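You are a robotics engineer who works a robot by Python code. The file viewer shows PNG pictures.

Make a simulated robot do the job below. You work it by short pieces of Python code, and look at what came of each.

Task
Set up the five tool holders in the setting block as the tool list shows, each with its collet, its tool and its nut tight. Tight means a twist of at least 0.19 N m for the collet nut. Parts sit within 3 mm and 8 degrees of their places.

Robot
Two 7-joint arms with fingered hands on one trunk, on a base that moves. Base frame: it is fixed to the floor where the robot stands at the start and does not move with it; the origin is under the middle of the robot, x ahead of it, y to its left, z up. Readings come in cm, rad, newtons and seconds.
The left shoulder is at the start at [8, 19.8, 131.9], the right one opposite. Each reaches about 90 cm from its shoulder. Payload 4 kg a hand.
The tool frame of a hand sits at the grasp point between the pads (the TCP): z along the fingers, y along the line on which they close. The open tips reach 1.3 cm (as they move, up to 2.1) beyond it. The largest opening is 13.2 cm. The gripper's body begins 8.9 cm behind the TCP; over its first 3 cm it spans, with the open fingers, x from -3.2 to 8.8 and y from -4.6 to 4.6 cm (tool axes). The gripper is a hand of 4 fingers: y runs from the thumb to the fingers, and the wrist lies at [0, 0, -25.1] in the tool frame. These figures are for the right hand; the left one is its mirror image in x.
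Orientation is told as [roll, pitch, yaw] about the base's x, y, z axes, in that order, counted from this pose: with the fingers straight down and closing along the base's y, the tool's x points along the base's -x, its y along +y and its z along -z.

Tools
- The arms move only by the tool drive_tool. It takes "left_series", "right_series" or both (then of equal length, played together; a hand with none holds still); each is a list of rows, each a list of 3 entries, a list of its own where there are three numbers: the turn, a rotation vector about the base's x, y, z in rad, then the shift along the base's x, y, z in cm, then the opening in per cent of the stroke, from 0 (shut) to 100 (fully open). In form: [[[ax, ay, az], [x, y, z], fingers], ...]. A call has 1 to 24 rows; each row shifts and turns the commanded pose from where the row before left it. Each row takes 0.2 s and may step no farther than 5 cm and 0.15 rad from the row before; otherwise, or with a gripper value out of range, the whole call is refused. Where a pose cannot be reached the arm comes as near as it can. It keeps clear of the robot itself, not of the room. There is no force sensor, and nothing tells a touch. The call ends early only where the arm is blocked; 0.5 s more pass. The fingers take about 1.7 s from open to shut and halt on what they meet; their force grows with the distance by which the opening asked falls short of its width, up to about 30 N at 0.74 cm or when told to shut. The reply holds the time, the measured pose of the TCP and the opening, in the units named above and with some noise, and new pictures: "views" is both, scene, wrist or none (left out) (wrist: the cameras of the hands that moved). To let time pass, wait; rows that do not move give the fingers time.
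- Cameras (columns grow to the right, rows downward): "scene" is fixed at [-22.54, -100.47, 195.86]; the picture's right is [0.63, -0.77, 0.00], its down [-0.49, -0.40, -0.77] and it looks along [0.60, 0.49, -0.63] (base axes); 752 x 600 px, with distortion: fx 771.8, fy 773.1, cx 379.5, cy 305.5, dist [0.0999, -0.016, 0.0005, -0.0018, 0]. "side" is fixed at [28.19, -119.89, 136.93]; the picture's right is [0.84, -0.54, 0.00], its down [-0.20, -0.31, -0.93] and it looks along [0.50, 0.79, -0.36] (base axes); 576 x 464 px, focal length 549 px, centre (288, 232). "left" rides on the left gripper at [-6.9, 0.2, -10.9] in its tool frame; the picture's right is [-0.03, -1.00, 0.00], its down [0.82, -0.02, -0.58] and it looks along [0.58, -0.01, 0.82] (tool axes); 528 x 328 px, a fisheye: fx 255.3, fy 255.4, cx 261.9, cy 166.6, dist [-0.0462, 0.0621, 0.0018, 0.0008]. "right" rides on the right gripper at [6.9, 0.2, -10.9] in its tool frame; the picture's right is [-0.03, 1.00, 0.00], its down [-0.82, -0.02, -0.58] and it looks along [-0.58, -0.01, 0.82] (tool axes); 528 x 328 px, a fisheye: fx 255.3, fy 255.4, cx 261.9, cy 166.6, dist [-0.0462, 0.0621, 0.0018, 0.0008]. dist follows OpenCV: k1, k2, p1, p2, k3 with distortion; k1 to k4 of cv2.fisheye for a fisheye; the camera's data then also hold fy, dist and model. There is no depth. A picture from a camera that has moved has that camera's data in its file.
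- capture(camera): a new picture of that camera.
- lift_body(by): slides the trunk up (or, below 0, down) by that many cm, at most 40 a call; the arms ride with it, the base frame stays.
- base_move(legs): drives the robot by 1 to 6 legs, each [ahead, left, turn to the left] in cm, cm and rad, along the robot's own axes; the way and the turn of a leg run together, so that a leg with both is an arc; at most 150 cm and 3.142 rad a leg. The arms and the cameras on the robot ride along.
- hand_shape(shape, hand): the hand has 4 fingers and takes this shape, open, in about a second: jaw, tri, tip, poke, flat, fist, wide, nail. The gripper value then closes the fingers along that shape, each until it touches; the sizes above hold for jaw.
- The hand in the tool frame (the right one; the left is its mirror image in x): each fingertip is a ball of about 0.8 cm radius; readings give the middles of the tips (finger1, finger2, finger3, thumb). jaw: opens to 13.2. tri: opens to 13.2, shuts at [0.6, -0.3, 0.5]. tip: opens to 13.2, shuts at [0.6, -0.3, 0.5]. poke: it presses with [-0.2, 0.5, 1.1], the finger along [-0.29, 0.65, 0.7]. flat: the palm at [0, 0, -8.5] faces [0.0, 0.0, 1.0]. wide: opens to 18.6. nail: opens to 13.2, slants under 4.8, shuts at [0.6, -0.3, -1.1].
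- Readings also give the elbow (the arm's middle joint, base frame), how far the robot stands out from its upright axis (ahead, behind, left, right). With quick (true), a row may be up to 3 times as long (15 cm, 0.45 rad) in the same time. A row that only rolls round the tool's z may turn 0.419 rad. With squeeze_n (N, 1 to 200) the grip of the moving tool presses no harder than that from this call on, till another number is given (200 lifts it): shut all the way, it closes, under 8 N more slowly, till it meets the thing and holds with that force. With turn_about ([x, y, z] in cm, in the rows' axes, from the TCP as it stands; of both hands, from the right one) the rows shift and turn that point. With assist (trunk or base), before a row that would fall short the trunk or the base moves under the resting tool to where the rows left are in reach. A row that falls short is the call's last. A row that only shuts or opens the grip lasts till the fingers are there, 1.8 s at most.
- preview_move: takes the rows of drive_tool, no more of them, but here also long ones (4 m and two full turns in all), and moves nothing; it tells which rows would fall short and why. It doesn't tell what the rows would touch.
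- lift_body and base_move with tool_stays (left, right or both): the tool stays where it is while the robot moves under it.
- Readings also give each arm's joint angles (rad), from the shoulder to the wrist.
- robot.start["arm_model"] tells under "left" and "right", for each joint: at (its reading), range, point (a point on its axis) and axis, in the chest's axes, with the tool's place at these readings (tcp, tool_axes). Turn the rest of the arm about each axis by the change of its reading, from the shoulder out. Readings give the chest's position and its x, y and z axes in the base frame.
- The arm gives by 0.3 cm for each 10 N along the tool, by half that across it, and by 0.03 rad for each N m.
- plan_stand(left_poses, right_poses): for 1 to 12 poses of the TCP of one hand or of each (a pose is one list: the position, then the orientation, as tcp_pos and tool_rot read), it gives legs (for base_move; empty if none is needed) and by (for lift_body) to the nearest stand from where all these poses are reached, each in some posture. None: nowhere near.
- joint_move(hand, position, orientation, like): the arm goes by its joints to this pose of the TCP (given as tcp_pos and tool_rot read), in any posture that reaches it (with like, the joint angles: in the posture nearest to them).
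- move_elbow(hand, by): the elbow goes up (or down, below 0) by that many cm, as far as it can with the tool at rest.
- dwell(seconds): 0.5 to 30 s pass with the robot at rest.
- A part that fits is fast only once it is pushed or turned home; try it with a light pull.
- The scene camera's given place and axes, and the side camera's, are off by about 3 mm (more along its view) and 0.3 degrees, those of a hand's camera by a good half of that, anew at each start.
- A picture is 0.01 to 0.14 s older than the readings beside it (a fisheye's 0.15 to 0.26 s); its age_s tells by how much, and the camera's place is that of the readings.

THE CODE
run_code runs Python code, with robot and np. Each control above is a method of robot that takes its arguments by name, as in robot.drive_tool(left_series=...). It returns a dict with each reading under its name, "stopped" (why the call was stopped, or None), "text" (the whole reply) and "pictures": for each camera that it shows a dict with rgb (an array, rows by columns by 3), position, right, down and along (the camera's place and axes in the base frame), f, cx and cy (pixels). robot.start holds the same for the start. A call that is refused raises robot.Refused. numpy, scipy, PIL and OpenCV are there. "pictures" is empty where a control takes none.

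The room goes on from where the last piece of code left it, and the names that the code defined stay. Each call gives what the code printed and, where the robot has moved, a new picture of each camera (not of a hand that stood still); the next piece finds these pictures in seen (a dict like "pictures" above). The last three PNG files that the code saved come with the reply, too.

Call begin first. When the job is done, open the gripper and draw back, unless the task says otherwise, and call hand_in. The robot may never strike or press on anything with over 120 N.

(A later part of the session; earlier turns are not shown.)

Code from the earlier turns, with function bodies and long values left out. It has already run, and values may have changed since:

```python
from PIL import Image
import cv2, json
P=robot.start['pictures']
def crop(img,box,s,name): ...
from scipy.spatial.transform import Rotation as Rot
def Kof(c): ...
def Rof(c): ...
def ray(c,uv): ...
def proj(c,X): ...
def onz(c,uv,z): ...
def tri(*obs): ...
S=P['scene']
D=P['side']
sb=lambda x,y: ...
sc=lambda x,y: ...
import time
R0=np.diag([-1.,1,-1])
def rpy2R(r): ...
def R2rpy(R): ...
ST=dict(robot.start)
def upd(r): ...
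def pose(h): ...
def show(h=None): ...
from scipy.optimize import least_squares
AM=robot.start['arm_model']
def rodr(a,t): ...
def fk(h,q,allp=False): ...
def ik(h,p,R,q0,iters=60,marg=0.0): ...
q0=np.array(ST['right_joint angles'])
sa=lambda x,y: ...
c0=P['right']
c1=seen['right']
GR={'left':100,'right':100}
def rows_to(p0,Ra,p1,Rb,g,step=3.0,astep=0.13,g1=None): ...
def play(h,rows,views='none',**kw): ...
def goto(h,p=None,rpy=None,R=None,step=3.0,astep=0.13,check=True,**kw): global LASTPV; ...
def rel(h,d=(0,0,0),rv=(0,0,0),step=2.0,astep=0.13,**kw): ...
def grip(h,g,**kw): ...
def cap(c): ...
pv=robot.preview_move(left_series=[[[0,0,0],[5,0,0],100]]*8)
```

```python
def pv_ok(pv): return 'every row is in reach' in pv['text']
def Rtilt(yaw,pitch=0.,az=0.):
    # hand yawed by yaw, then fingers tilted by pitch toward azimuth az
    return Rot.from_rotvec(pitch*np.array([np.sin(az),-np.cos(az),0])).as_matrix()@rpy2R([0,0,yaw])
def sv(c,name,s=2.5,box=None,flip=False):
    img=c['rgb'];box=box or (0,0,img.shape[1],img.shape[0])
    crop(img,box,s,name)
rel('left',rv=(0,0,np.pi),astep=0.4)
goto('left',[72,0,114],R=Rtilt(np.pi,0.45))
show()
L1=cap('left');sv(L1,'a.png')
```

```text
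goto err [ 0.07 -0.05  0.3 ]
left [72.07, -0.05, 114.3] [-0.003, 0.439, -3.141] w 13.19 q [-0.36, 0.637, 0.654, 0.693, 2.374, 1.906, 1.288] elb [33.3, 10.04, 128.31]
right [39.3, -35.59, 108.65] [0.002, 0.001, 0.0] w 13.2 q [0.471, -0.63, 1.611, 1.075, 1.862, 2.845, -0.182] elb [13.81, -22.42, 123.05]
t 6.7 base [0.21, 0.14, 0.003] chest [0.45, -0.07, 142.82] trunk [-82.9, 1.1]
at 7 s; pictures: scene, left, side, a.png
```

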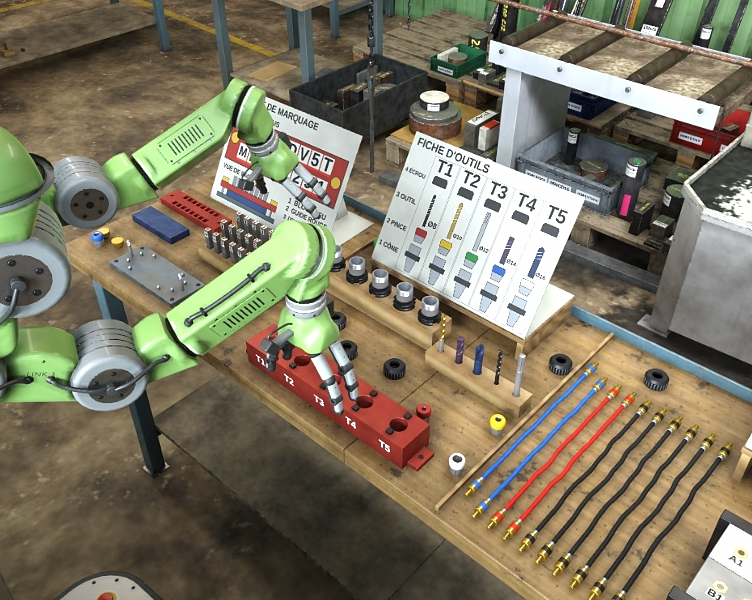

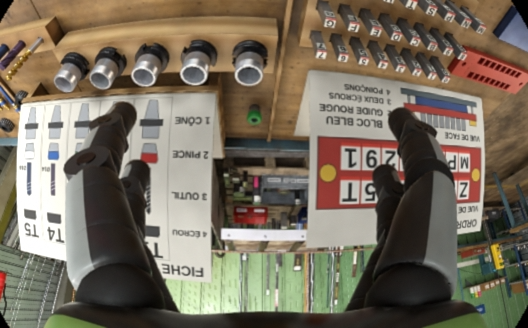

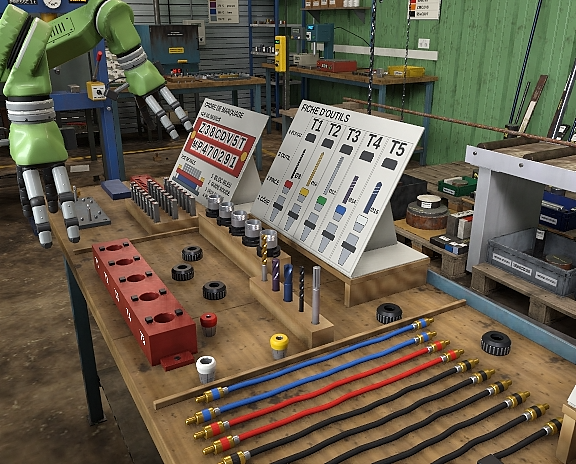

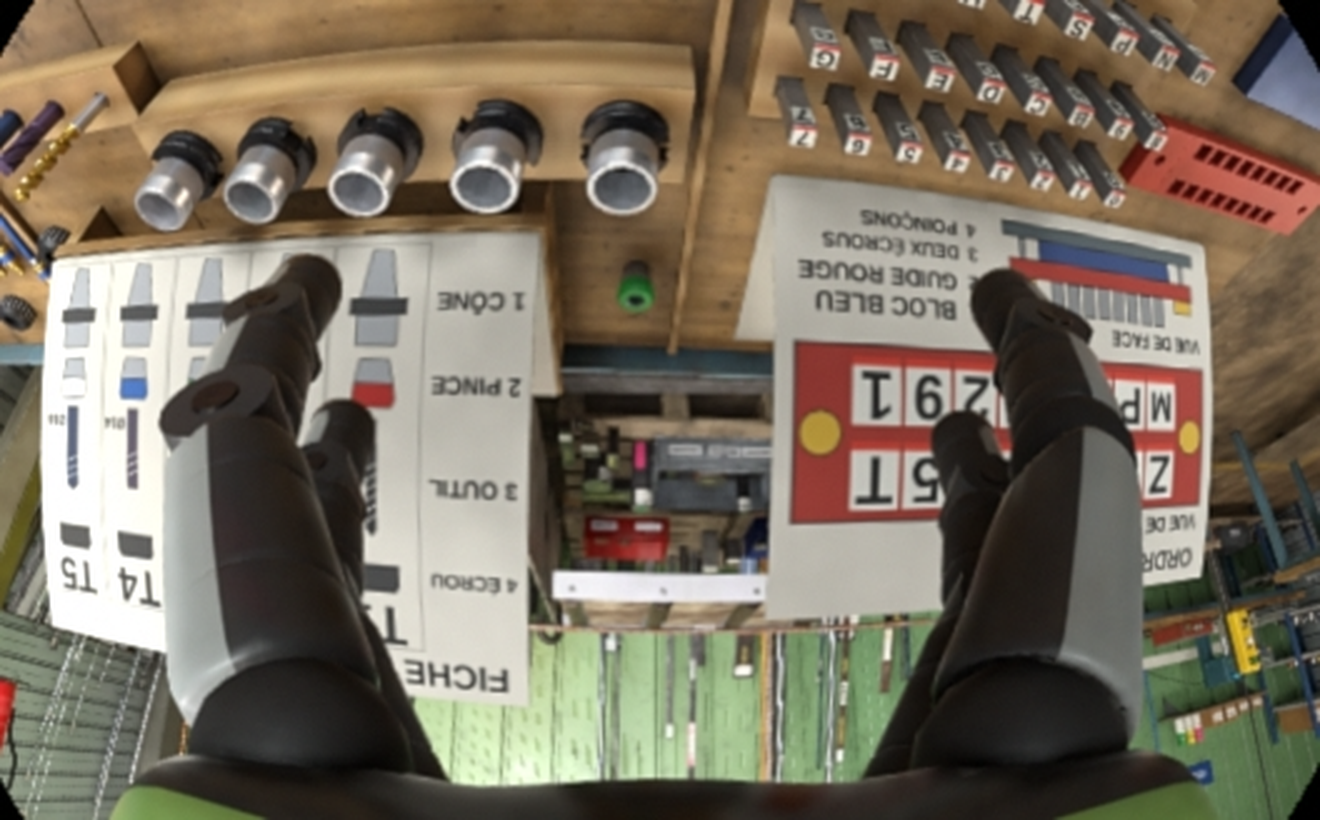

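```python
goto('left',[60,22,112],R=Rtilt(np.pi,0.0))
L2=cap('left');sv(L2,'a.png')
goto('right',[50,-40,108],rpy=[0,0,0])
TIPS={}
ims=[]
for shp in ['jaw','tri','tip','nail']:
    upd(robot.hand_shape(shape=shp,hand='right'))
    for g in [100,50,30,20,10,0]:
        grip('right',g);print(shp,g,ST['right_grip_width'],ST['right_fingertips'])
        if g==10:
            a=cap('right')['rgb'];b=cap('side')['rgb']
            u=proj(D,pose('right')[0]+[0,0,5]).astype(int)
            b=np.array(Image.fromarray(b).crop((u[0]-55,u[1]-55,u[0]+55,u[1]+55)).resize((328,328),Image.LANCZOS))
            ims.append(np.hstack([a,b]))
    grip('right',100)
Image.fromarray(np.vstack(ims)).save('b.png')
```

```text
jaw 100 13.2 [[1.8, 7.38, 0.48], [-1.77, 7.44, 0.55], [-1.75, -7.37, 0.54], [1.75, -7.4, 0.45]]
jaw 50 6.55 [[1.81, 4.06, 0.43], [-1.8, 4.04, 0.53], [-1.79, -4.13, 0.5], [1.76, -4.19, 0.43]]
jaw 30 3.79 [[1.81, 2.7, 0.52], [-1.63, 2.73, 0.51], [-1.83, -2.73, 0.47], [1.77, -2.79, 0.53]]
jaw 20 2.44 [[1.78, 2.04, 0.52], [-1.76, 2.04, 0.47], [-1.73, -1.99, 0.48], [1.81, -1.97, 0.51]]
jaw 10 1.27 [[1.73, 1.38, 0.57], [-1.87, 1.35, 0.5], [-1.85, -1.37, 0.53], [1.77, -1.4, 0.5]]
jaw 0 0.0 [[1.83, 0.6, 0.5], [-1.75, 0.55, 0.48], [-1.76, -0.52, 0.6], [1.8, -0.32, 0.48]]
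tri 100 13.09 [[1.84, 7.32, 0.47], [-1.82, 7.42, 0.45], [-1.81, -7.37, 0.49], [1.8, -7.37, 0.49]]
tri 50 6.42 [[1.76, 3.96, 0.48], [-1.86, 4.01, 0.44], [-1.83, -3.94, 0.57], [1.75, -4.16, 0.49]]
tri 30 3.84 [[1.87, 2.7, 0.49], [-1.86, 2.64, 0.45], [-1.76, -2.76, 0.44], [1.78, -2.67, 0.52]]
tri 20 2.43 [[1.79, 1.77, 0.52], [-1.73, 1.91, 0.5], [-1.82, -1.91, 0.52], [1.81, -1.83, 0.44]]
tri 10 1.35 [[1.88, 1.37, 0.45], [-1.81, 1.41, 0.49], [-1.83, -1.4, 0.45], [1.81, -1.51, 0.54]]
tri 0 0.0 [[1.74, 0.61, 0.39], [-1.87, 0.55, 0.49], [-1.82, -0.5, 0.34], [1.74, -0.39, 0.43]]
tip 100 13.19 [[1.76, 7.4, 0.47], [-1.83, 7.36, 0.49], [-1.8, -7.38, 0.46], [1.79, -7.54, 0.53]]
tip 50 6.5 [[1.85, 3.99, 0.46], [-1.83, 4.09, 0.47], [-1.77, -3.99, 0.46], [1.76, -4.06, 0.5]]
tip 30 3.79 [[1.78, 2.6, 0.46], [-1.86, 2.68, 0.56], [-1.82, -2.58, 0.48], [1.75, -2.62, 0.54]]
tip 20 2.7 [[1.83, 2.04, 0.46], [-1.82, 2.05, 0.48], [-1.75, -2.03, 0.45], [1.82, -2.18, 0.52]]
tip 10 1.11 [[1.81, 0.83, 0.24], [-1.82, 1.06, 0.39], [-1.82, -0.85, 0.39], [1.85, -1.16, 0.42]]
tip 0 0.0 [[1.82, 0.51, 0.33], [-1.89, 0.4, 0.47], [-1.79, -0.49, 0.58], [1.75, -0.34, 0.4]]
nail 100 13.13 [[1.86, 7.31, 0.51], [-1.77, 7.42, 0.56], [-1.73, -7.35, 0.5], [1.8, -7.36, 0.49]]
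nail 50 6.65 [[1.85, 3.68, 0.15], [-1.77, 3.63, 0.06], [-1.8, -3.61, 0.08], [1.75, -3.87, 0.21]]
nail 30 3.73 [[1.88, 2.67, -1.12], [-1.81, 2.7, -1.07], [-1.79, -2.64, -1.13], [1.74, -2.74, -1.1]]
nail 20 2.39 [[1.78, 1.95, -1.18], [-1.73, 2.13, -1.06], [-1.83, -1.9, -1.09], [1.79, -2.08, -1.13]]
nail 10 1.08 [[1.82, 1.31, -1.15], [-1.84, 1.2, -1.16], [-1.78, -1.21, -1.16], [1.77, -1.3, -1.04]]
nail 0 0.0 [[1.88, 0.49, -1.22], [-1.8, 0.47, -1.2], [-1.7, -0.5, -1.26], [1.79, -0.38, -1.23]]
at 46 s; pictures: scene, right, left, side, a.png, b.png
```

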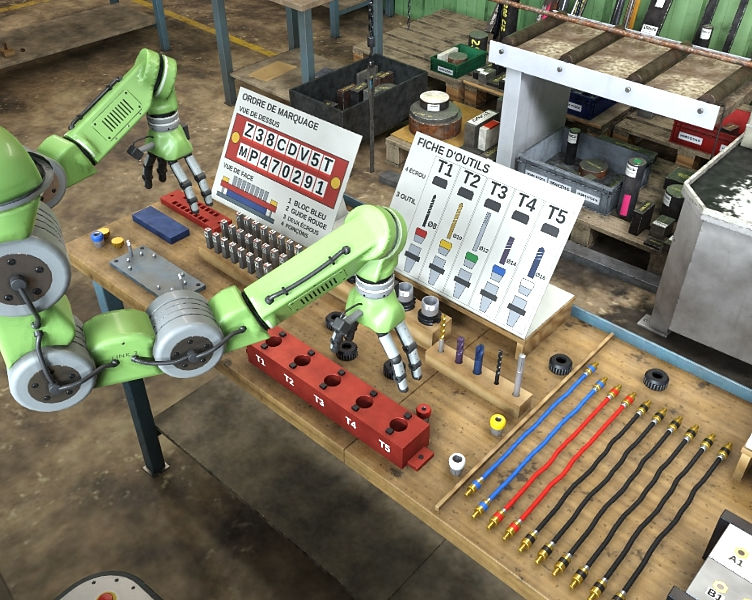

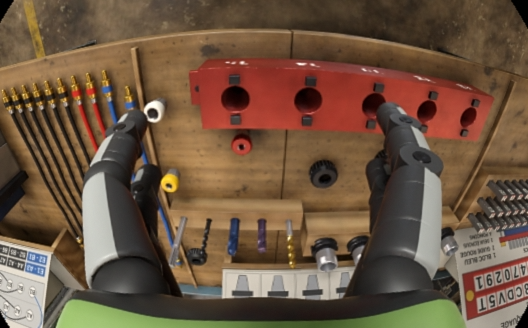

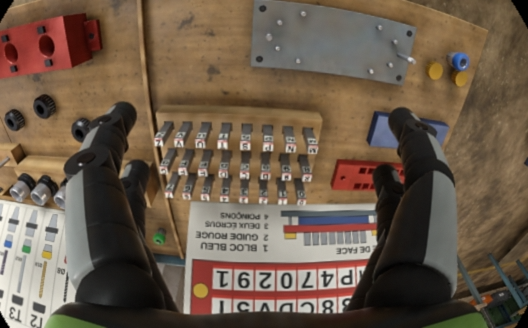

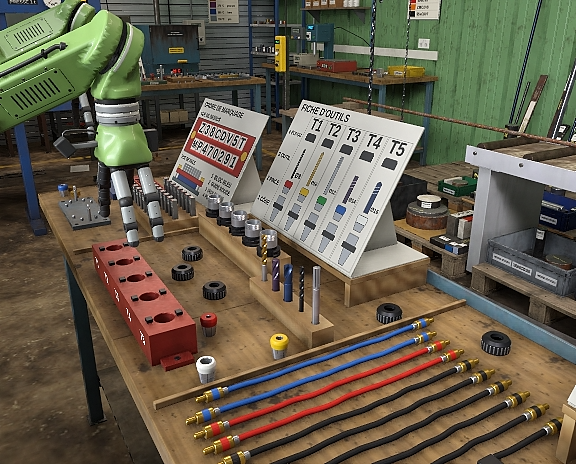

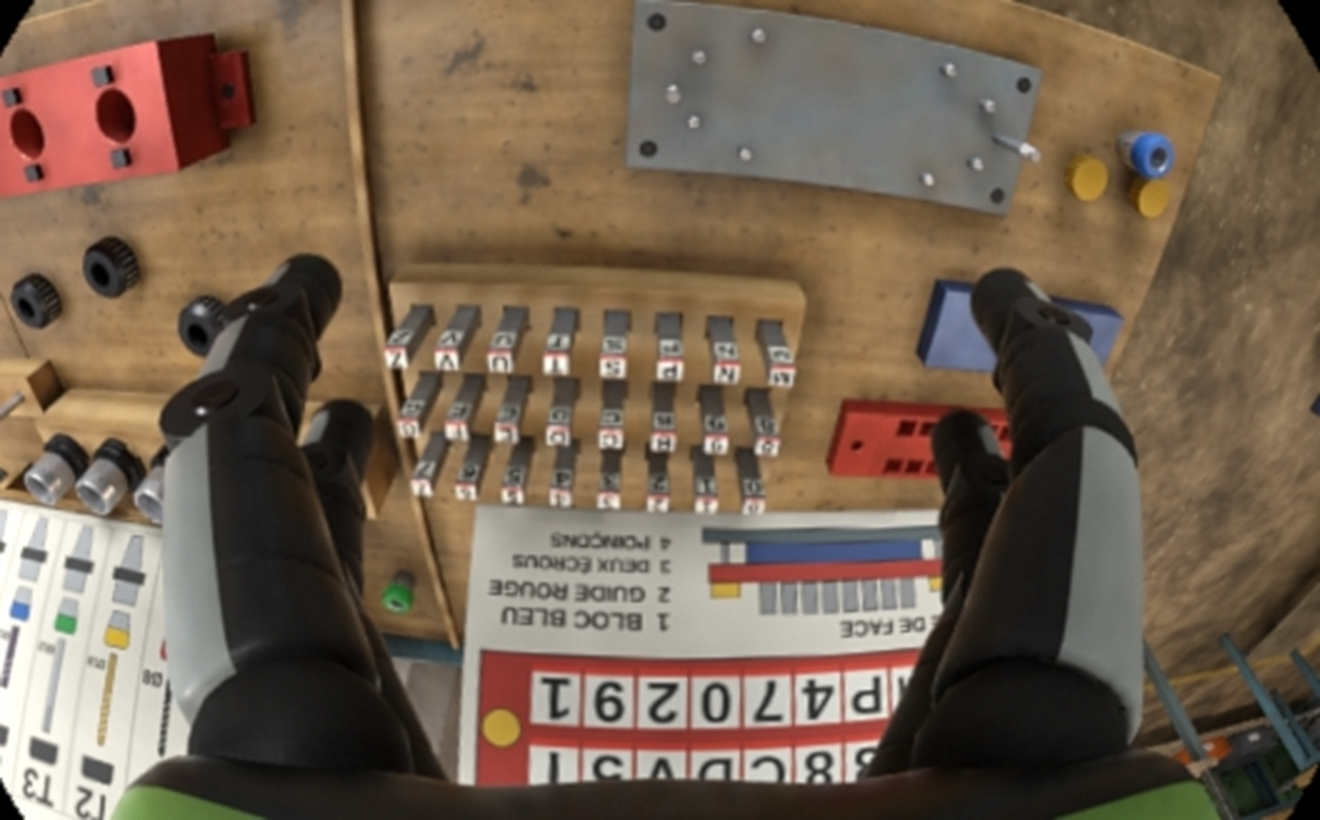

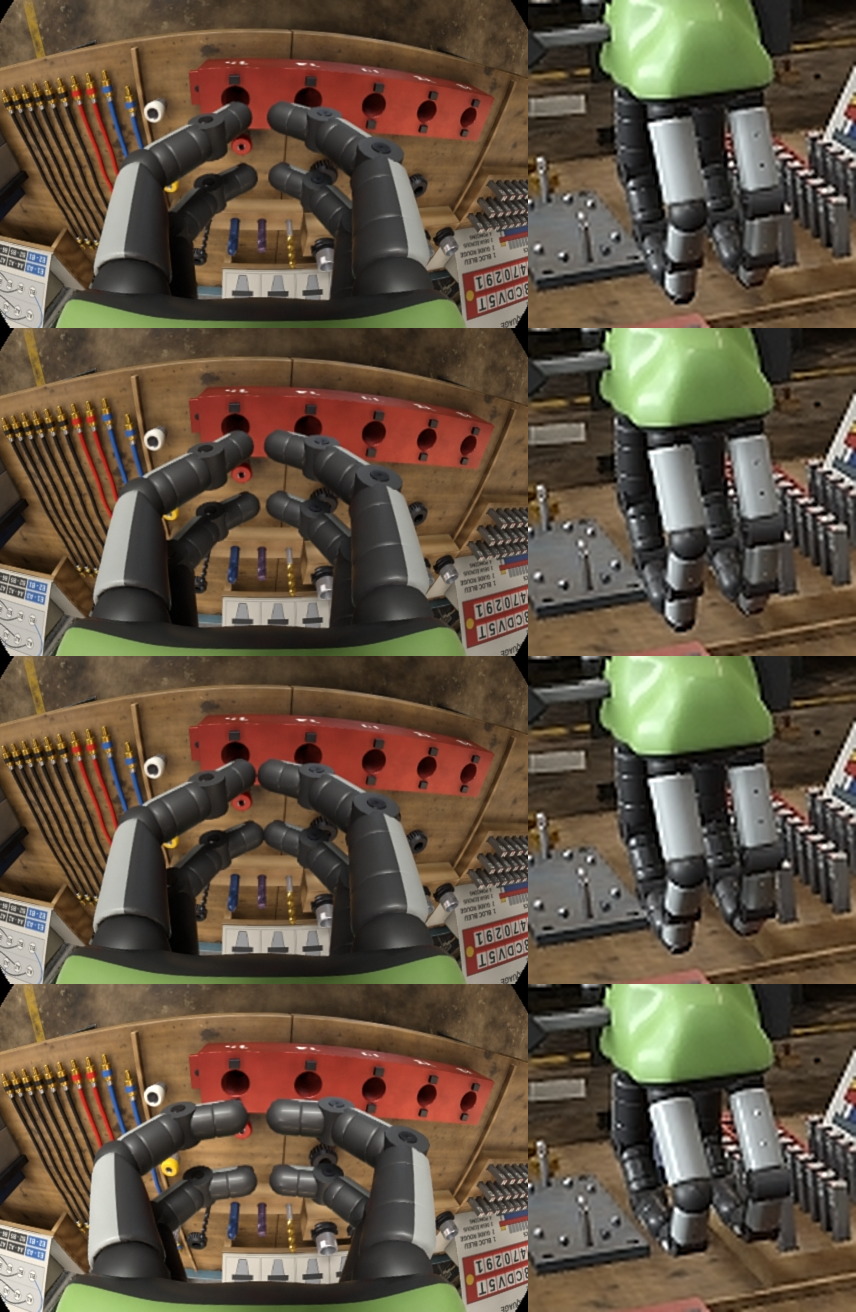

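```python
upd(robot.hand_shape(shape='jaw',hand='right'));grip('right',100)
def snap(h):
    upd(robot.dwell(seconds=0.5));c=dict(cap(h));c['tcp'],c['Rt']=pose(h);c['hand']=h;c['tips']=np.array(ST[h+'_fingertips']);return c
CAL=[]
plan=[([50,-40,108],0,0),([56,-30,102],0,0),([56,-20,102],0,0),([58,-16,102],0.8,0),([58,-24,102],1.57,0),([58,-36,101],1.57,0),([60,-40,104],2.3,0),([60,-32,101],1.0,0),([64,-30,103],0,0.3),([68,-42,105],0,0.45),([62,-48,102],0,0),([58,-45,101],-0.8,0),([58,-36,101],-1.57,0),([58,-24,101],-1.57,0),([60,-28,104],-2.3,0),([56,-34,100],-0.9,0),([54,-36,98],0,0)]
for p,yaw,t in plan:
    try:
        goto('right',p,R=Rtilt(yaw,t),astep=0.14)
    except RuntimeError as e: print(p,yaw,str(e)[:200]);continue
    CAL.append(snap('right'));print(ST['right_tcp_pos'],ST['right_tool_rot'],ST['right_joint angles'])
def sheet(cs,name,n=3):
    a=[c['rgb'] for c in cs]
    while len(a)%n:a.append(np.zeros_like(a[0]))
    Image.fromarray(np.vstack([np.hstack(a[i:i+n]) for i in range(0,len(a),n)])).save(name)
sheet(CAL[:9],'a.png');sheet(CAL[9:],'b.png')
```

```text
[50.08, -40.07, 108.0] [-0.006, -0.002, 0.0] [0.452, -0.017, 1.271, 0.73, 2.066, 2.609, 0.047]
[55.97, -30.0, 102.11] [-0.003, -0.002, -0.001] [0.213, 0.127, 0.92, 0.852, 2.213, 2.426, 0.429]
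[55.94, -20.0, 101.97] [0.005, 0.003, -0.001] [0.009, 0.099, 0.909, 0.923, 2.157, 2.506, 0.574]
[57.97, -15.95, 102.0] [-0.002, 0.0, 0.804] [-0.075, 0.169, 0.934, 0.771, 2.241, 2.384, -0.056]
[58.14, -24.05, 102.12] [0.006, -0.001, 1.571] [0.087, 0.152, 1.052, 0.618, 2.302, 2.3, -0.927]
[57.8, -35.87, 100.93] [0.001, 0.0, 1.57] [0.314, 0.269, 0.944, 0.553, 2.363, 2.203, -1.091]
[60.13, -40.14, 103.92] [-0.004, -0.002, 2.295] [0.375, 0.478, 0.915, 0.333, 2.409, 2.135, -1.84]
[59.98, -32.1, 101.06] [0.001, -0.001, 1.001] [0.234, 0.353, 0.791, 0.656, 2.33, 2.255, -0.475]
[64.08, -30.03, 102.97] [-0.005, -0.297, 0.004] [0.206, 0.258, 0.66, 1.059, 2.496, 2.075, 0.674]
[68.06, -41.93, 105.1] [0.005, -0.449, -0.004] [0.428, 0.471, 0.511, 0.942, 2.751, 1.829, 0.597]
[61.99, -48.06, 102.02] [0.0, 0.001, 0.002] [0.485, 0.878, 0.316, 0.461, 2.464, 2.028, 0.408]
[57.85, -44.86, 100.97] [0.002, -0.006, -0.8] [0.469, 0.529, 0.517, 0.777, 2.309, 2.285, 1.07]
[57.98, -36.02, 101.13] [-0.001, 0.004, -1.573] [0.318, 0.41, 0.517, 0.99, 2.18, 2.475, 1.861]
[58.06, -23.97, 100.76] [-0.001, 0.004, -1.573] [0.089, 0.311, 0.553, 1.098, 2.105, 2.571, 2.014]
[59.83, -27.88, 104.1] [0.0, -0.003, -2.297] [0.159, 0.461, 0.459, 1.093, 1.993, 2.698, 2.56]
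[56.08, -34.08, 100.07] [0.0, 0.0, -0.898] [0.293, 0.265, 0.634, 1.005, 2.197, 2.449, 1.23]
[54.06, -36.19, 97.81] [0.002, 0.001, -0.002] [0.344, 0.166, 0.735, 0.962, 2.26, 2.363, 0.347]
at 87 s; pictures: scene, right, side, a.png, b.png
```

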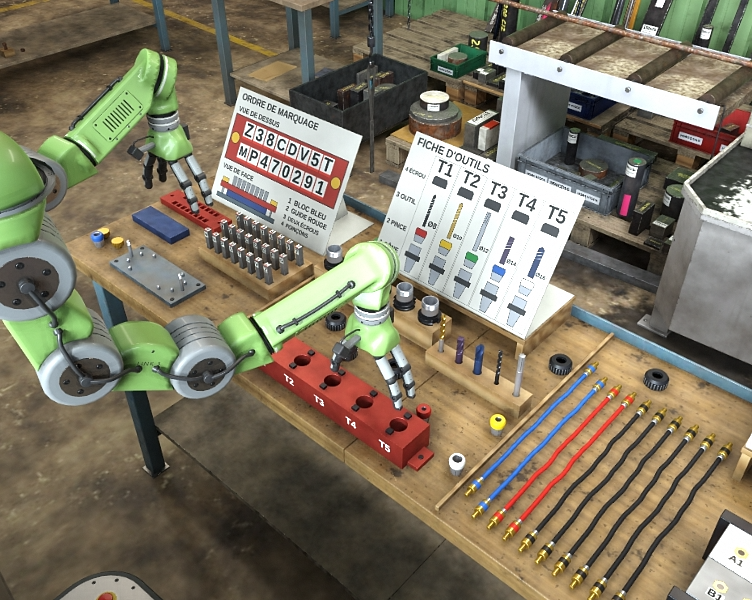

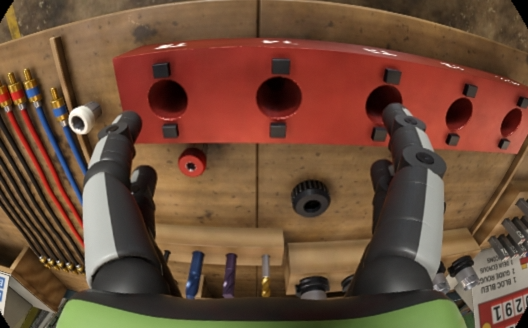

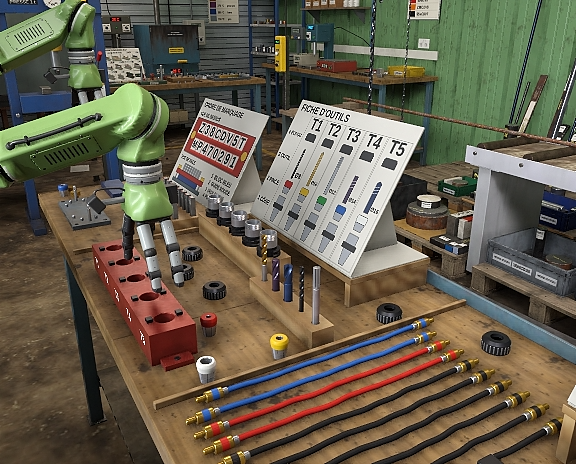

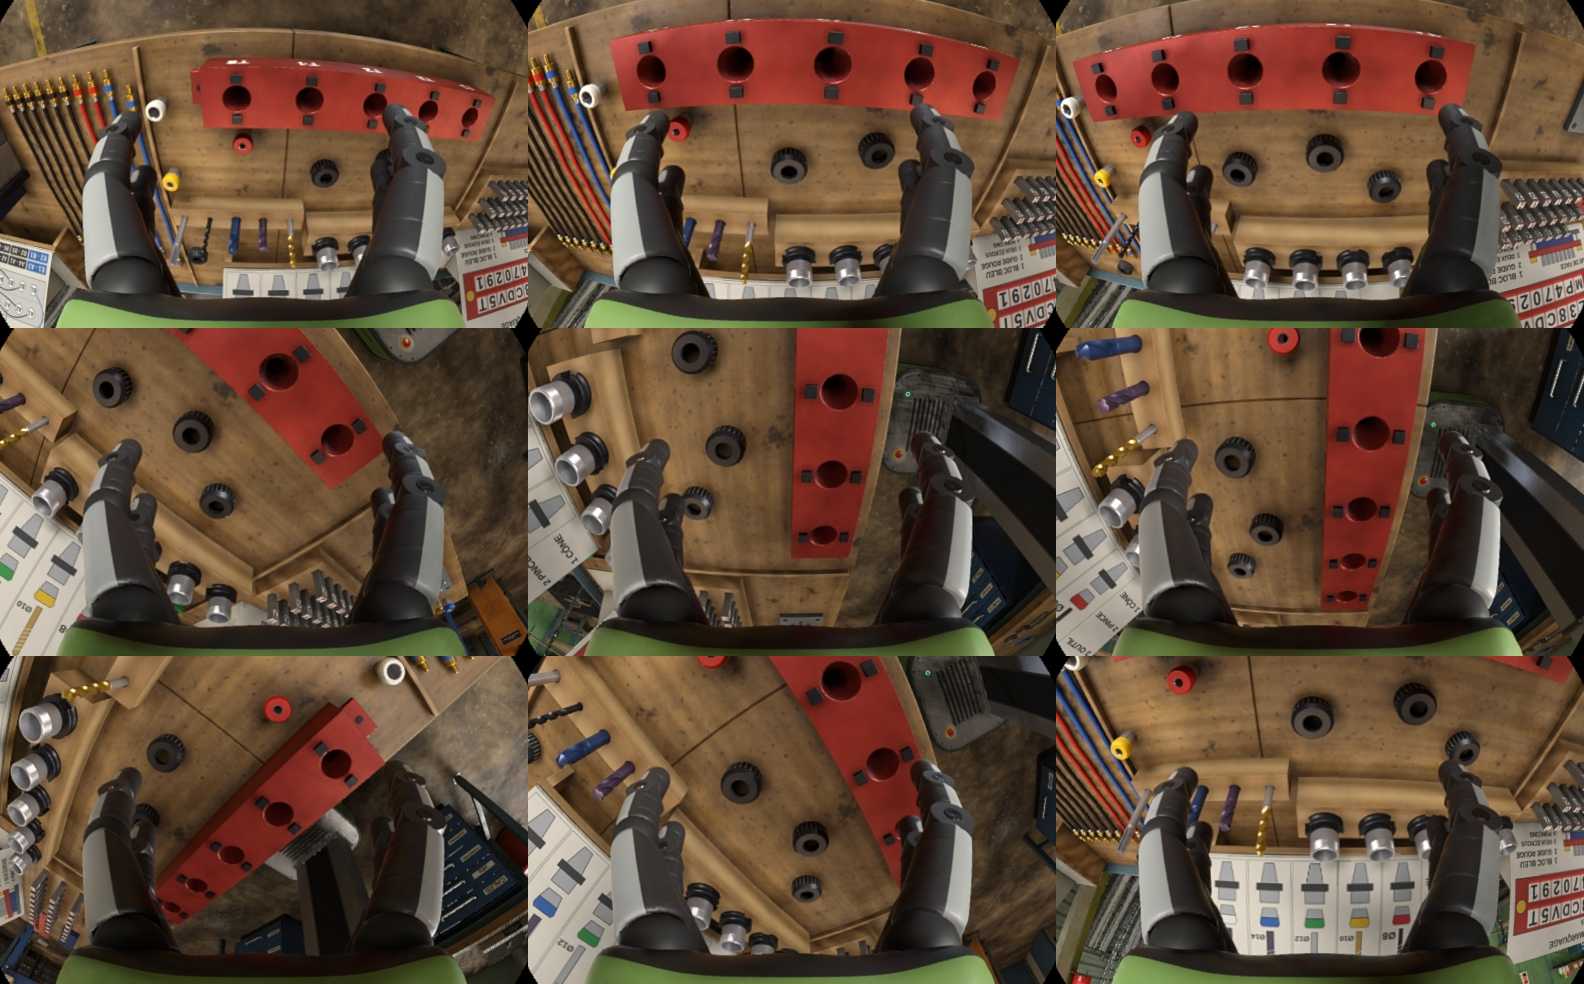

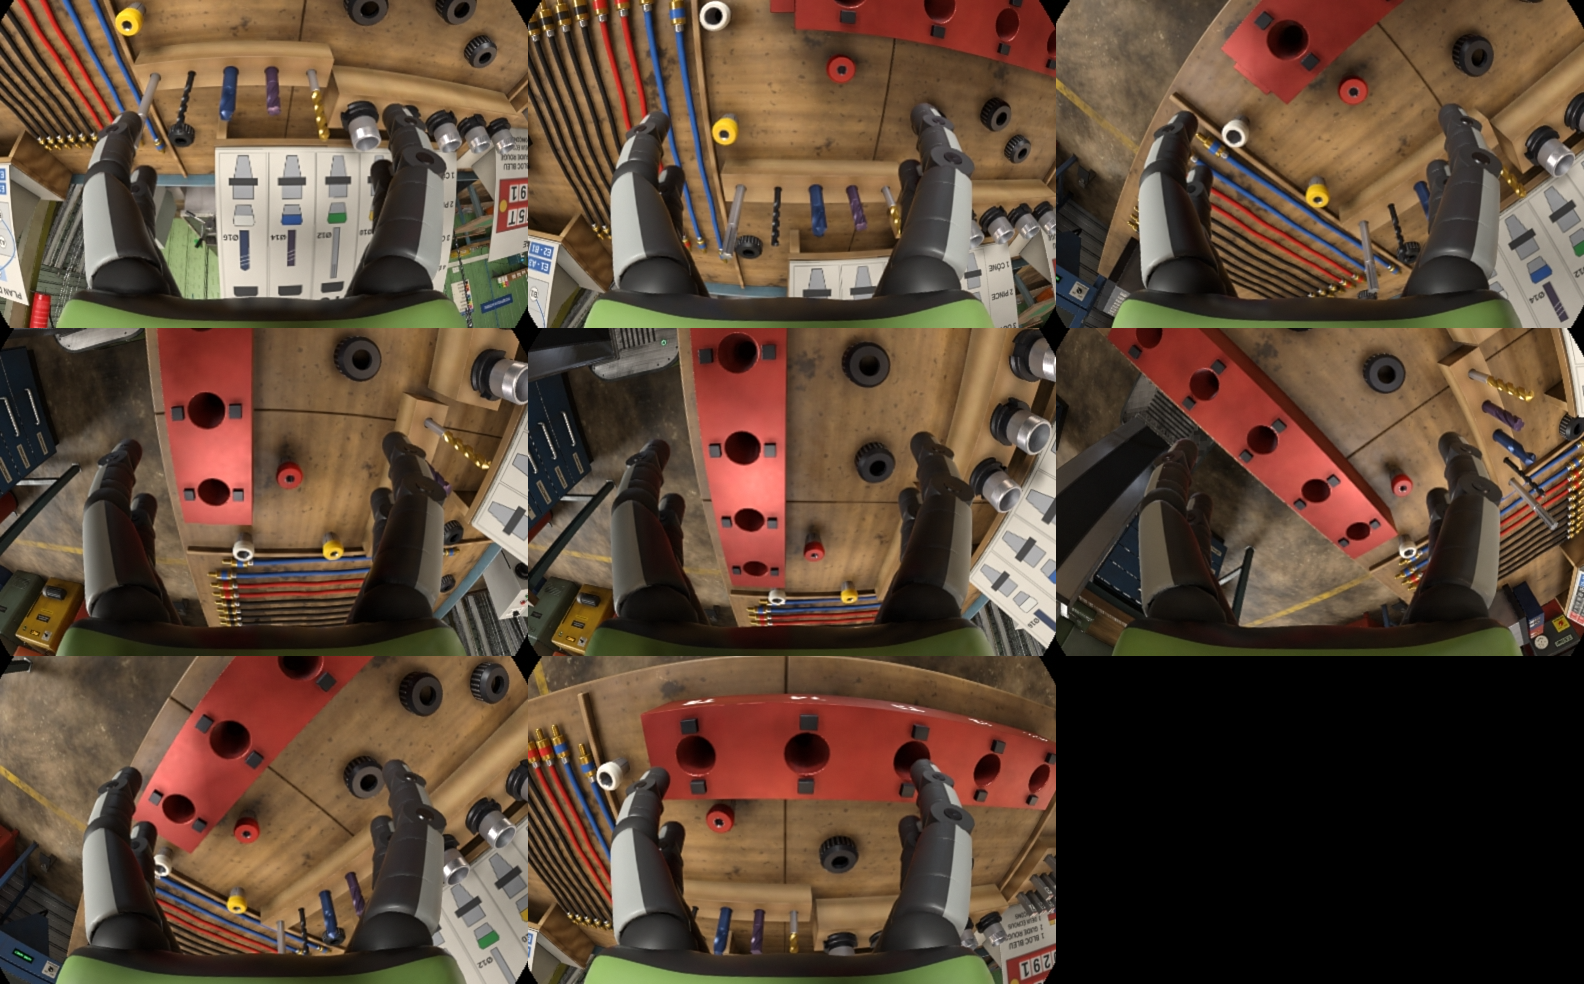

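```python
def ortho(c,x0,x1,y0,y1,z,res,flip=True):
    # picture: up = +x, left = +y
    xs=np.arange(x1,x0,-res);ys=np.arange(y1,y0,-res)
    X,Y=np.meshgrid(xs,ys,indexing='ij');Pw=np.c_[X.ravel(),Y.ravel(),np.full(X.size,z)]
    uv=proj(c,Pw).astype(np.float32).reshape(X.shape+(2,))
    return cv2.remap(c['rgb'],uv[...,0],uv[...,1],cv2.INTER_CUBIC),uv,xs,ys
def handmask(h):
    m=np.ones((328,528),np.uint8)
    if h=='right':
        for poly in [[(115,103),(147,108),(147,150),(162,170),(165,230),(190,290),(50,320),(80,270),(78,170),(92,130)],[(380,98),(410,98),(435,125),(453,160),(452,290),(470,320),(340,292),(365,230),(364,160),(380,150)]]: cv2.fillPoly(m,[np.array(poly)],0)
    else:
        for poly in [[(110,96),(142,98),(140,150),(155,160),(155,240),(185,310),(40,325),(60,280),(58,160),(85,115)],[(382,102),(415,102),(442,125),(463,180),(463,290),(490,325),(340,312),(370,240),(367,165),(385,150)]]: cv2.fillPoly(m,[np.array(poly)],0)
    m[285:]=0
    yy,xx=np.mgrid[:328,:528];m[np.hypot(xx-262,yy-166)>270]=0;m[:3]=0;m[:,:3]=0;m[:,-3:]=0
    return m
def hp(img,res):
    g=np.log(img.astype(np.float32).mean(2)+10);return cv2.GaussianBlur(g,(0,0),0.07/res)-cv2.GaussianBlur(g,(0,0),0.5/res)
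def tracks_on_plane(cs,box,z,res=0.06,half=22,srch=14,woodonly=True,thr=0.72,nper=60):
    O=[]
    for c in cs:
        im,uv,xs,ys=ortho(c,*box,z,res)
        m=cv2.remap(handmask(c['hand']) if 'hand' in c else np.ones(c['rgb'].shape[:2],np.uint8),uv[...,0],uv[...,1],cv2.INTER_NEAREST)
        f=cv2.GaussianBlur(im,(0,0),2).astype(float)
        if woodonly:
            wood=(f[...,0]>55)&(f[...,1]/(f[...,0]+1)>0.6)&(f[...,1]/(f[...,0]+1)<0.9)&(f[...,2]/(f[...,0]+1)<0.72)
            m=m&wood
        sx=np.linalg.norm(np.gradient(uv,axis=0),axis=2)/res;sy=np.linalg.norm(np.gradient(uv,axis=1),axis=2)/res
        q=np.minimum(sx,sy);m=(m&(q>4)).astype(np.uint8)
        m=cv2.erode(m,np.ones((2*half+1,2*half+1),np.uint8),borderValue=0)
        O.append((hp(im,res),m,q))
    T=[];used=[]
    for i,(g,m,q) in enumerate(O):
        ps=cv2.goodFeaturesToTrack(g,nper,0.02,25,mask=(m&(q>7)).astype(np.uint8),blockSize=11)
        if ps is None: continue
        for u,v in ps[:,0].astype(int):
            if any(abs(u-a)<18 and abs(v-b)<18 for a,b in used): continue
            tp=g[v-half:v+half+1,u-half:u+half+1];tr=[(i,proj(cs[i],[xs[v],ys[u],z]))]
            for j,(g2,m2,q2) in enumerate(O):
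                if j==i or not m2[v,u]: continue
                a=half+srch
                if v<a or u<a or v+a+1>g2.shape[0] or u+a+1>g2.shape[1]: continue
                s=cv2.matchTemplate(g2[v-a:v+a+1,u-a:u+a+1],tp,cv2.TM_CCOEFF_NORMED)
                _,mx,_,(bu,bv)=cv2.minMaxLoc(s)
                if mx<thr or min(bu,bv)==0 or max(bu,bv)==2*srch: continue
                du=0.5*(s[bv,bu-1]-s[bv,bu+1])/(s[bv,bu-1]-2*mx+s[bv,bu+1]);dv=0.5*(s[bv-1,bu]-s[bv+1,bu])/(s[bv-1,bu]-2*mx+s[bv+1,bu])
                tr.append((j,proj(cs[j],[xs[v]-(bv-srch+dv)*res,ys[u]-(bu-srch+du)*res,z])))
            if len(tr)>=4: T.append((np.array([xs[v],ys[u],z]),tr));used.append((u,v))
    return T
T=tracks_on_plane(CAL,(44,80,-60,5),86.0)
print(len(T),sum(len(t[1]) for t in T),np.bincount([j for t in T for j,_ in t[1]]))
def adj(c,x,dp=None):
    # x: camera-frame shift(3) & rotation(3); dp: world shift(3) & rotation about tcp(3)
    R=Rof(c);d=dict(c);p=np.array(c['position'])+R.T@x[:3];R2=Rot.from_rotvec(x[3:6]).as_matrix()@R
    if dp is not None:
        Q=Rot.from_rotvec(dp[3:]).as_matrix();p=c['tcp']+Q@(p-c['tcp'])+dp[:3];R2=R2@Q.T
    d['position']=p;d['right'],d['down'],d['along']=R2;return d
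def BA(cs,T,z0=86.0,sp=0.03,sr=0.0015):
    n=len(cs);obs=[[] for c in cs]
    for k,(X,tr) in enumerate(T):
        for j,uv in tr: obs[j].append((k,*uv))
    obs=[np.array(o).reshape(-1,3) for o in obs]
    def f(v):
        x=v[:6];z=v[6];dps=v[7:7+6*n].reshape(n,6);XY=v[7+6*n:].reshape(-1,2);out=[]
        for j,c in enumerate(cs):
            if len(obs[j])==0: continue
            k=obs[j][:,0].astype(int);out.append((proj(adj(c,x,dps[j]),np.c_[XY[k],np.full(len(k),z)])-obs[j][:,1:]).ravel()/0.3)
        out.append((dps/np.r_[[sp]*3,[sr]*3]).ravel());out.append(x/np.r_[[0.2]*3,[0.004]*3])
        return np.concatenate(out)
    v0=np.r_[np.zeros(6),z0,np.zeros(6*n),np.array([t[0][:2] for t in T]).ravel()]
    s=least_squares(f,v0,loss='soft_l1',x_scale='jac',max_nfev=30)
    no=2*sum(len(o) for o in obs);cov=np.linalg.inv(s.jac.T@s.jac)
    print('median px',np.median(np.abs(s.fun[:no]))*0.3,'x',s.x[:3],s.x[3:6]*1000,'z',s.x[6],'sd',np.sqrt(np.diag(cov))[:7]*[1,1,1,1000,1000,1000,1])
    return s
t0=time.time();s=BA(CAL,T);print(time.time()-t0)
print(s.x[7:7+6*len(CAL)].reshape(-1,6)*[1,1,1,1000,1000,1000])
```

```text
153 1237 [ 79  87  64  61  54  67  59 100 118  49  78  80  75  69  43  88  66]
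median px 0.06543496795957537 x [ 0.09 -0.04 -0.3 ] [ 2.01  1.78 -2.24] z 85.90364681845425 sd [0.02 0.07 0.09 0.66 1.02 1.28 0.13]
13.100133657455444
[[ 0.02  0.   -0.01 -1.46 -2.4   0.16]
 [-0.07 -0.03 -0.07  0.74  2.71 -0.9 ]
 [ 0.05 -0.   -0.03  1.1   0.07 -0.77]
 [-0.02  0.05 -0.    0.28  1.24  1.29]
 [-0.02 -0.01  0.09  0.03  0.66  1.1 ]
 [-0.01 -0.12  0.04 -0.72 -0.11 -0.36]
 [ 0.07 -0.   -0.04 -0.56 -1.67 -0.37]
 [ 0.12  0.06  0.    1.45 -0.63  0.99]
 [ 0.02 -0.07  0.06  0.45 -0.56 -2.07]
 [-0.05  0.    0.02  2.07  0.57 -1.6 ]
 [-0.14 -0.    0.02 -1.39 -0.18  0.4 ]
 [ 0.03  0.02  0.03 -0.12 -1.07 -1.26]
 [-0.03 -0.01 -0.   -0.9   0.47  1.01]
 [-0.02  0.04  0.   -0.66  1.52  1.18]
 [ 0.01 -0.    0.01 -0.55 -0.6  -0.64]
 [ 0.   -0.07 -0.06 -0.71  1.18  1.83]
 [ 0.02  0.13 -0.12  0.15  0.9  -0.04]]
at 87 s; pictures: none, as the robot has not moved
```

```python
XC={'right':s.x[:6].copy(),'left':np.zeros(6)}
DPS=s.x[7:7+6*len(CAL)].reshape(-1,6)
CALc=[adj(c,XC['right'],DPS[j]) for j,c in enumerate(CAL)]
A=np.array([c['Rt'].T@(c['position']-c['tcp']) for c in CAL]);print(A.mean(0),A.std(0)*100)
print(np.array([Rof(c)@c['Rt'] for c in CAL]).mean(0).round(4).tolist(),np.array([Rof(c)@c['Rt'] for c in CAL]).std(0)*1000)
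tips=np.mean([c['tips'] for c in CAL],0);print(tips,np.std([c['tips'] for c in CAL],0))
def circ(C,r,n=60,ax=(0,0,1)):
    ax=np.array(ax,float);ax/=np.linalg.norm(ax);u=np.cross(ax,[0,1,0.01]);u/=np.linalg.norm(u);v=np.cross(ax,u);t=np.linspace(0,2*np.pi,n)
    return np.array(C)+r*(np.outer(np.cos(t),u)+np.outer(np.sin(t),v))
def overlay(c,curves,box=None,s=4,name=None,gam=1.0,col=None):
    H,W=c['rgb'].shape[:2];box=[int(b) for b in (box or (0,0,W,H))]
    im=Image.fromarray((255*(c['rgb']/255.)**gam).astype(np.uint8)).crop(box);im=np.array(im.resize((int(im.width*s),int(im.height*s)),Image.BICUBIC))
    cols=[(0,255,0),(255,0,255),(0,255,255),(255,255,0),(255,128,0)]
    for i,cv in enumerate(curves):
        uv=(proj(c,np.array(cv).reshape(-1,3))-box[:2]+0.5)*s-0.5
        cc=col or cols[i%5]
        if len(uv)==1: cv2.drawMarker(im,tuple(int(round(a)) for a in uv[0]),cc,cv2.MARKER_CROSS,9)
        else: cv2.polylines(im,[np.round(uv*16).astype(np.int32)],False,cc,1,cv2.LINE_AA,4)
    if name: Image.fromarray(im).save(name)
    return im
c=adj(CAL[0],XC['right']);c['rgb']=np.mean([k['rgb'] for k in CAL],0).astype(np.uint8)
cur=[]
for t in tips:
    X=c['tcp']+c['Rt']@t;cur.append(circ(X,0.8,ax=X-c['position']))
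a=overlay(c,cur,(95,90,185,210),7,gam=0.6);b=overlay(c,cur,(350,90,440,210),7,gam=0.6)
Image.fromarray(np.hstack([a,b])).save('a.png')
ims=[ortho(CALc[j],47,59,-49,-5,91.6,0.03)[0] for j in (1,2,12,13)]
Image.fromarray(np.vstack(ims)).save('b.png')
```

```text
[  6.81   0.11 -10.88] [11.52  9.9   8.89]
[[-0.0253, 0.9997, -0.0001], [-0.816, -0.0207, -0.5777], [-0.5775, -0.0145, 0.8163]] [[1.48 0.05 1.51]
 [0.89 1.63 1.23]
 [1.24 1.3  0.88]]
[[ 1.81  7.44  0.56]
 [-1.7   7.44  0.65]
 [-1.76 -7.35  0.6 ]
 [ 1.85 -7.36  0.61]] [[0. 0. 0.]
 [0. 0. 0.]
 [0. 0. 0.]
 [0. 0. 0.]]
at 87 s; pictures: a.png, b.png
```

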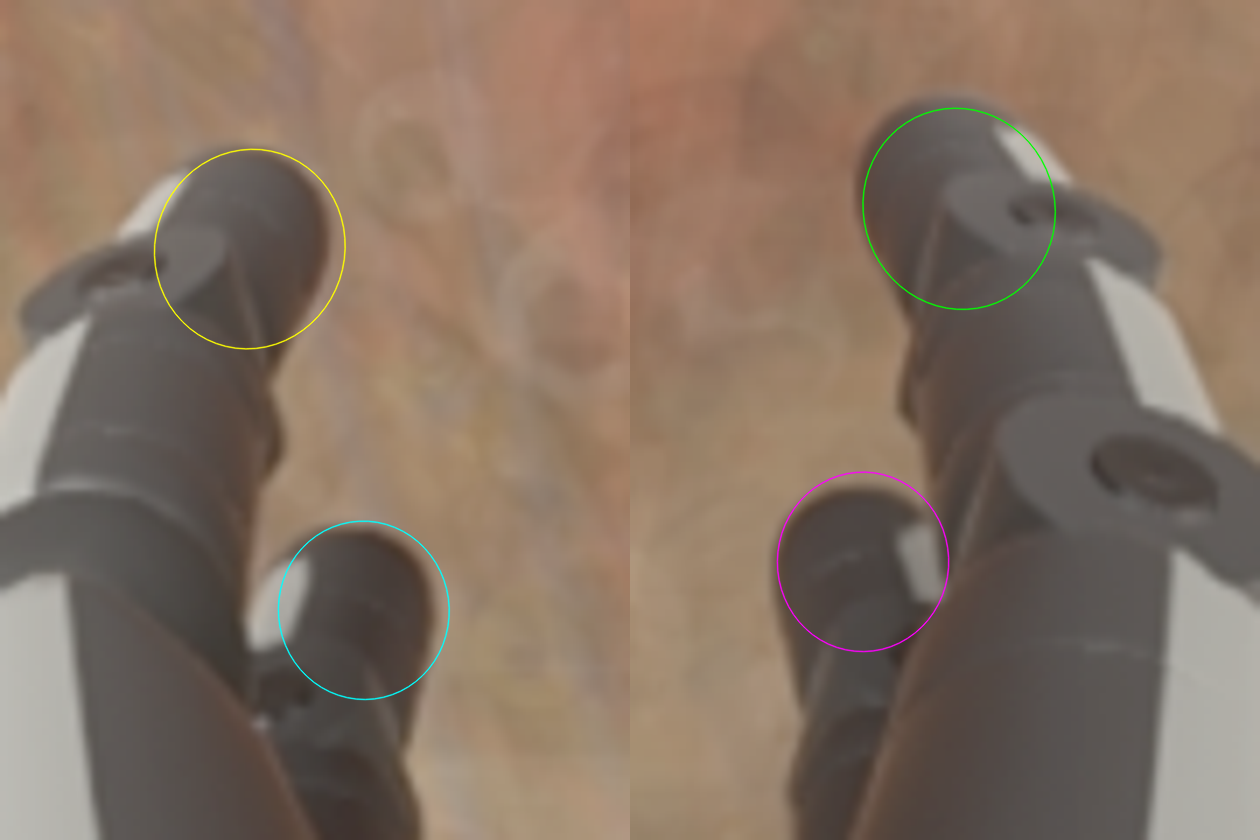

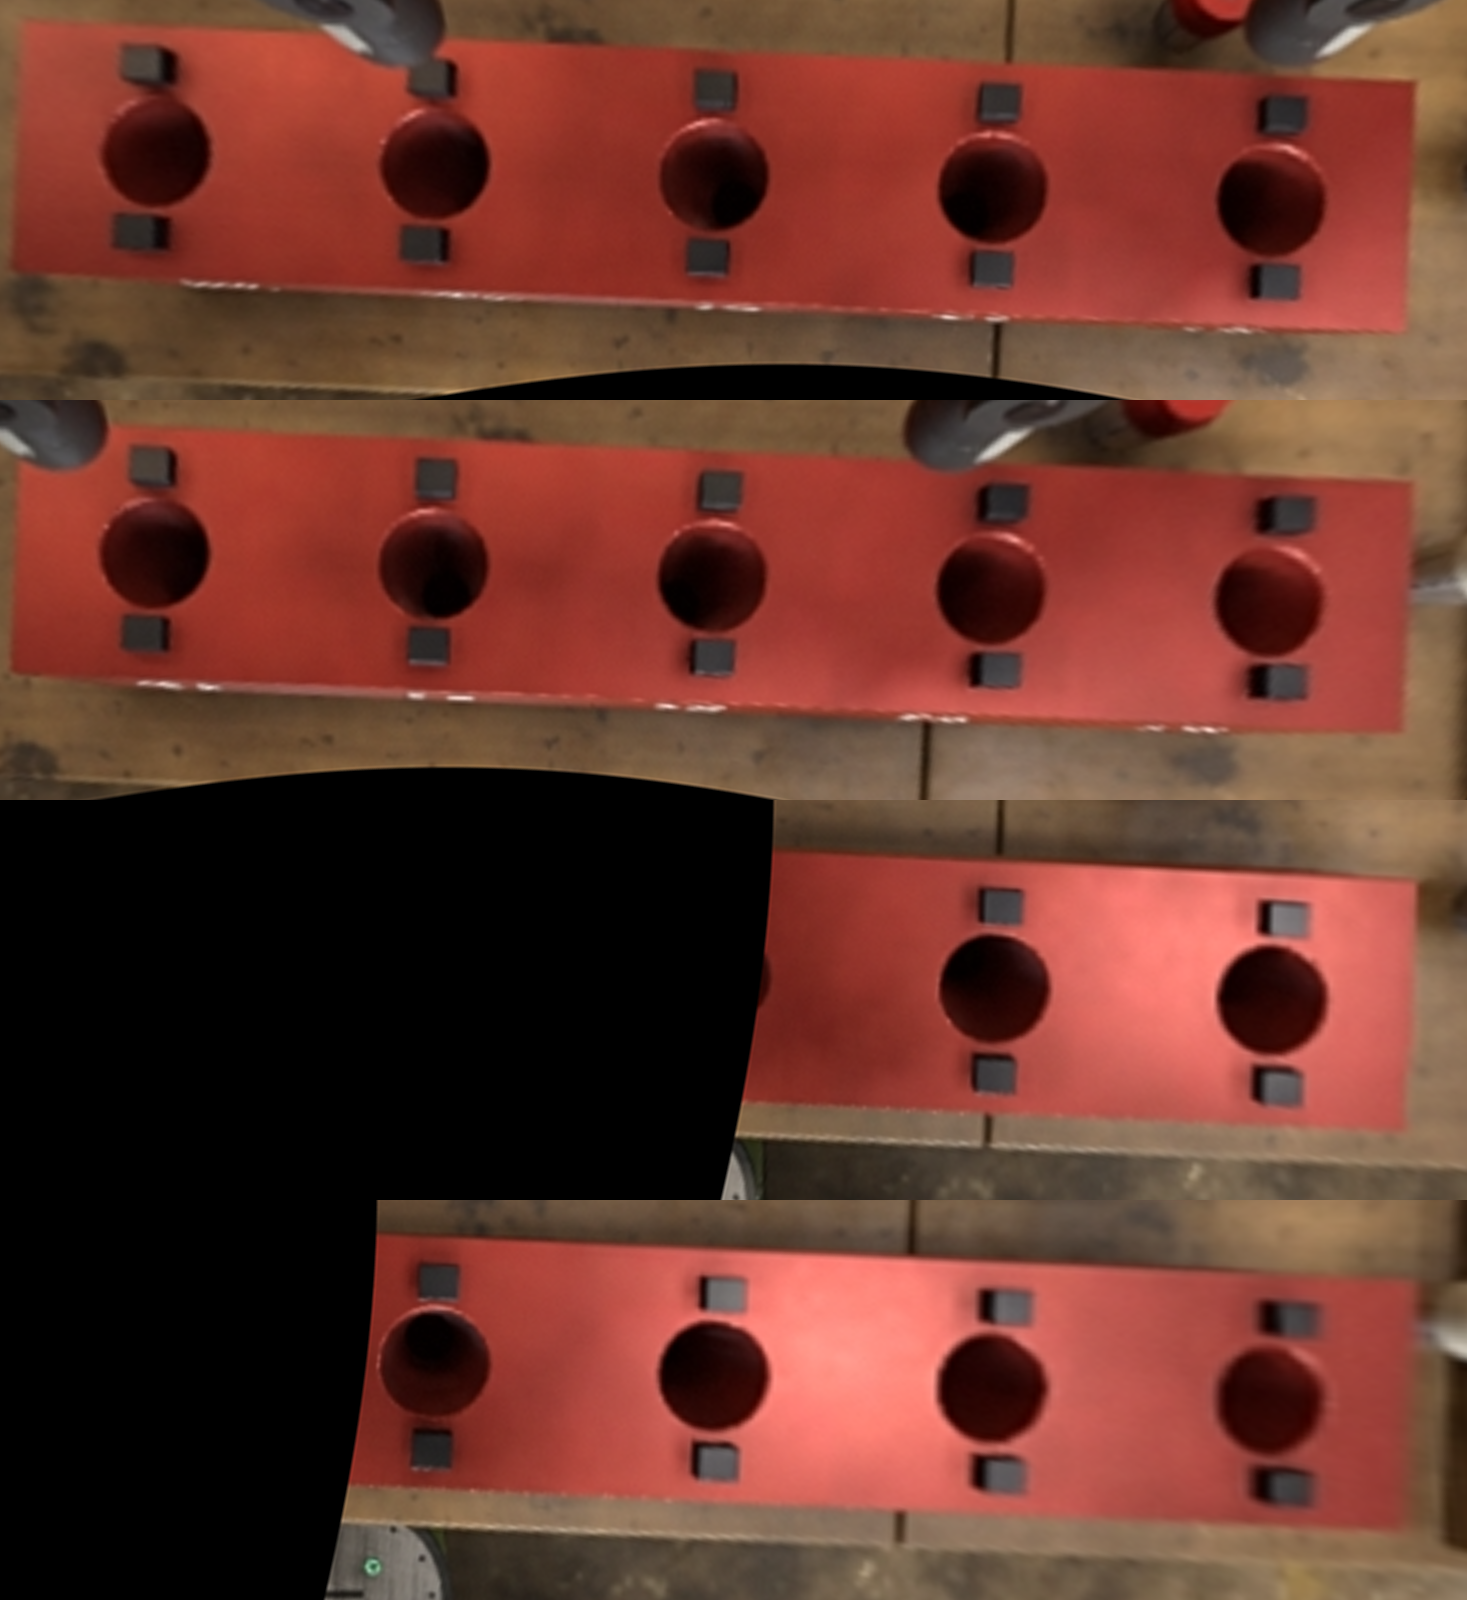

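```python
# true camera poses from BA vs tcp readings
A=np.array([c['Rt'].T@(k['position']-c['tcp']) for c,k in zip(CAL,CALc)]);print('cam in tool (via tcp reading)',A.mean(0),A.std(0)*100)
B=np.array([Rof(k)@c['Rt'] for c,k in zip(CAL,CALc)]);print(B.mean(0).round(4).tolist(),B.std(0)*1000)
print(DPS.std(0)*[100,100,100,1000,1000,1000])
HOLE=np.array([[54.47,-9.65],[54.11,-18.02],[53.75,-26.39],[53.39,-34.76],[53.03,-43.13]]);BYAW=-0.043;ZB=91.6;ZT=85.9
goto('right',[50,-30,107],rpy=[0,0,0])
goto('left',[48,27,109])
r=upd(robot.base_move(legs=[[17,3,0]]));show()
```

```text
cam in tool (via tcp reading) [  7.02   0.2  -11.1 ] [ 9.77 10.04  6.58]
[[-0.0282, 0.9996, 0.0001], [-0.8148, -0.0229, -0.5793], [-0.5791, -0.0164, 0.8151]] [[1.11 0.05 1.36]
 [0.82 1.37 1.15]
 [1.14 1.06 0.82]]
[5.6  5.48 4.89 0.95 1.21 1.09]
goto err [-0.09  0.27  0.18]
left [65.38, 29.97, 108.84] [-0.003, 0.004, 3.14] w 13.19 q [0.18, -0.344, 1.534, 0.829, 1.998, 2.693, 0.244] elb [36.24, 24.7, 124.31]
right [67.13, -26.73, 107.12] [0.002, 0.001, -0.002] w 13.18 q [0.237, -0.18, 1.312, 0.881, 1.993, 2.702, 0.185] elb [38.37, -20.2, 122.62]
t 92.2 base [17.13, 2.95, -0.001] chest [17.49, 3.02, 142.94] trunk [-83.9, 0.1]
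at 92 s; pictures: scene, right, left, side
```

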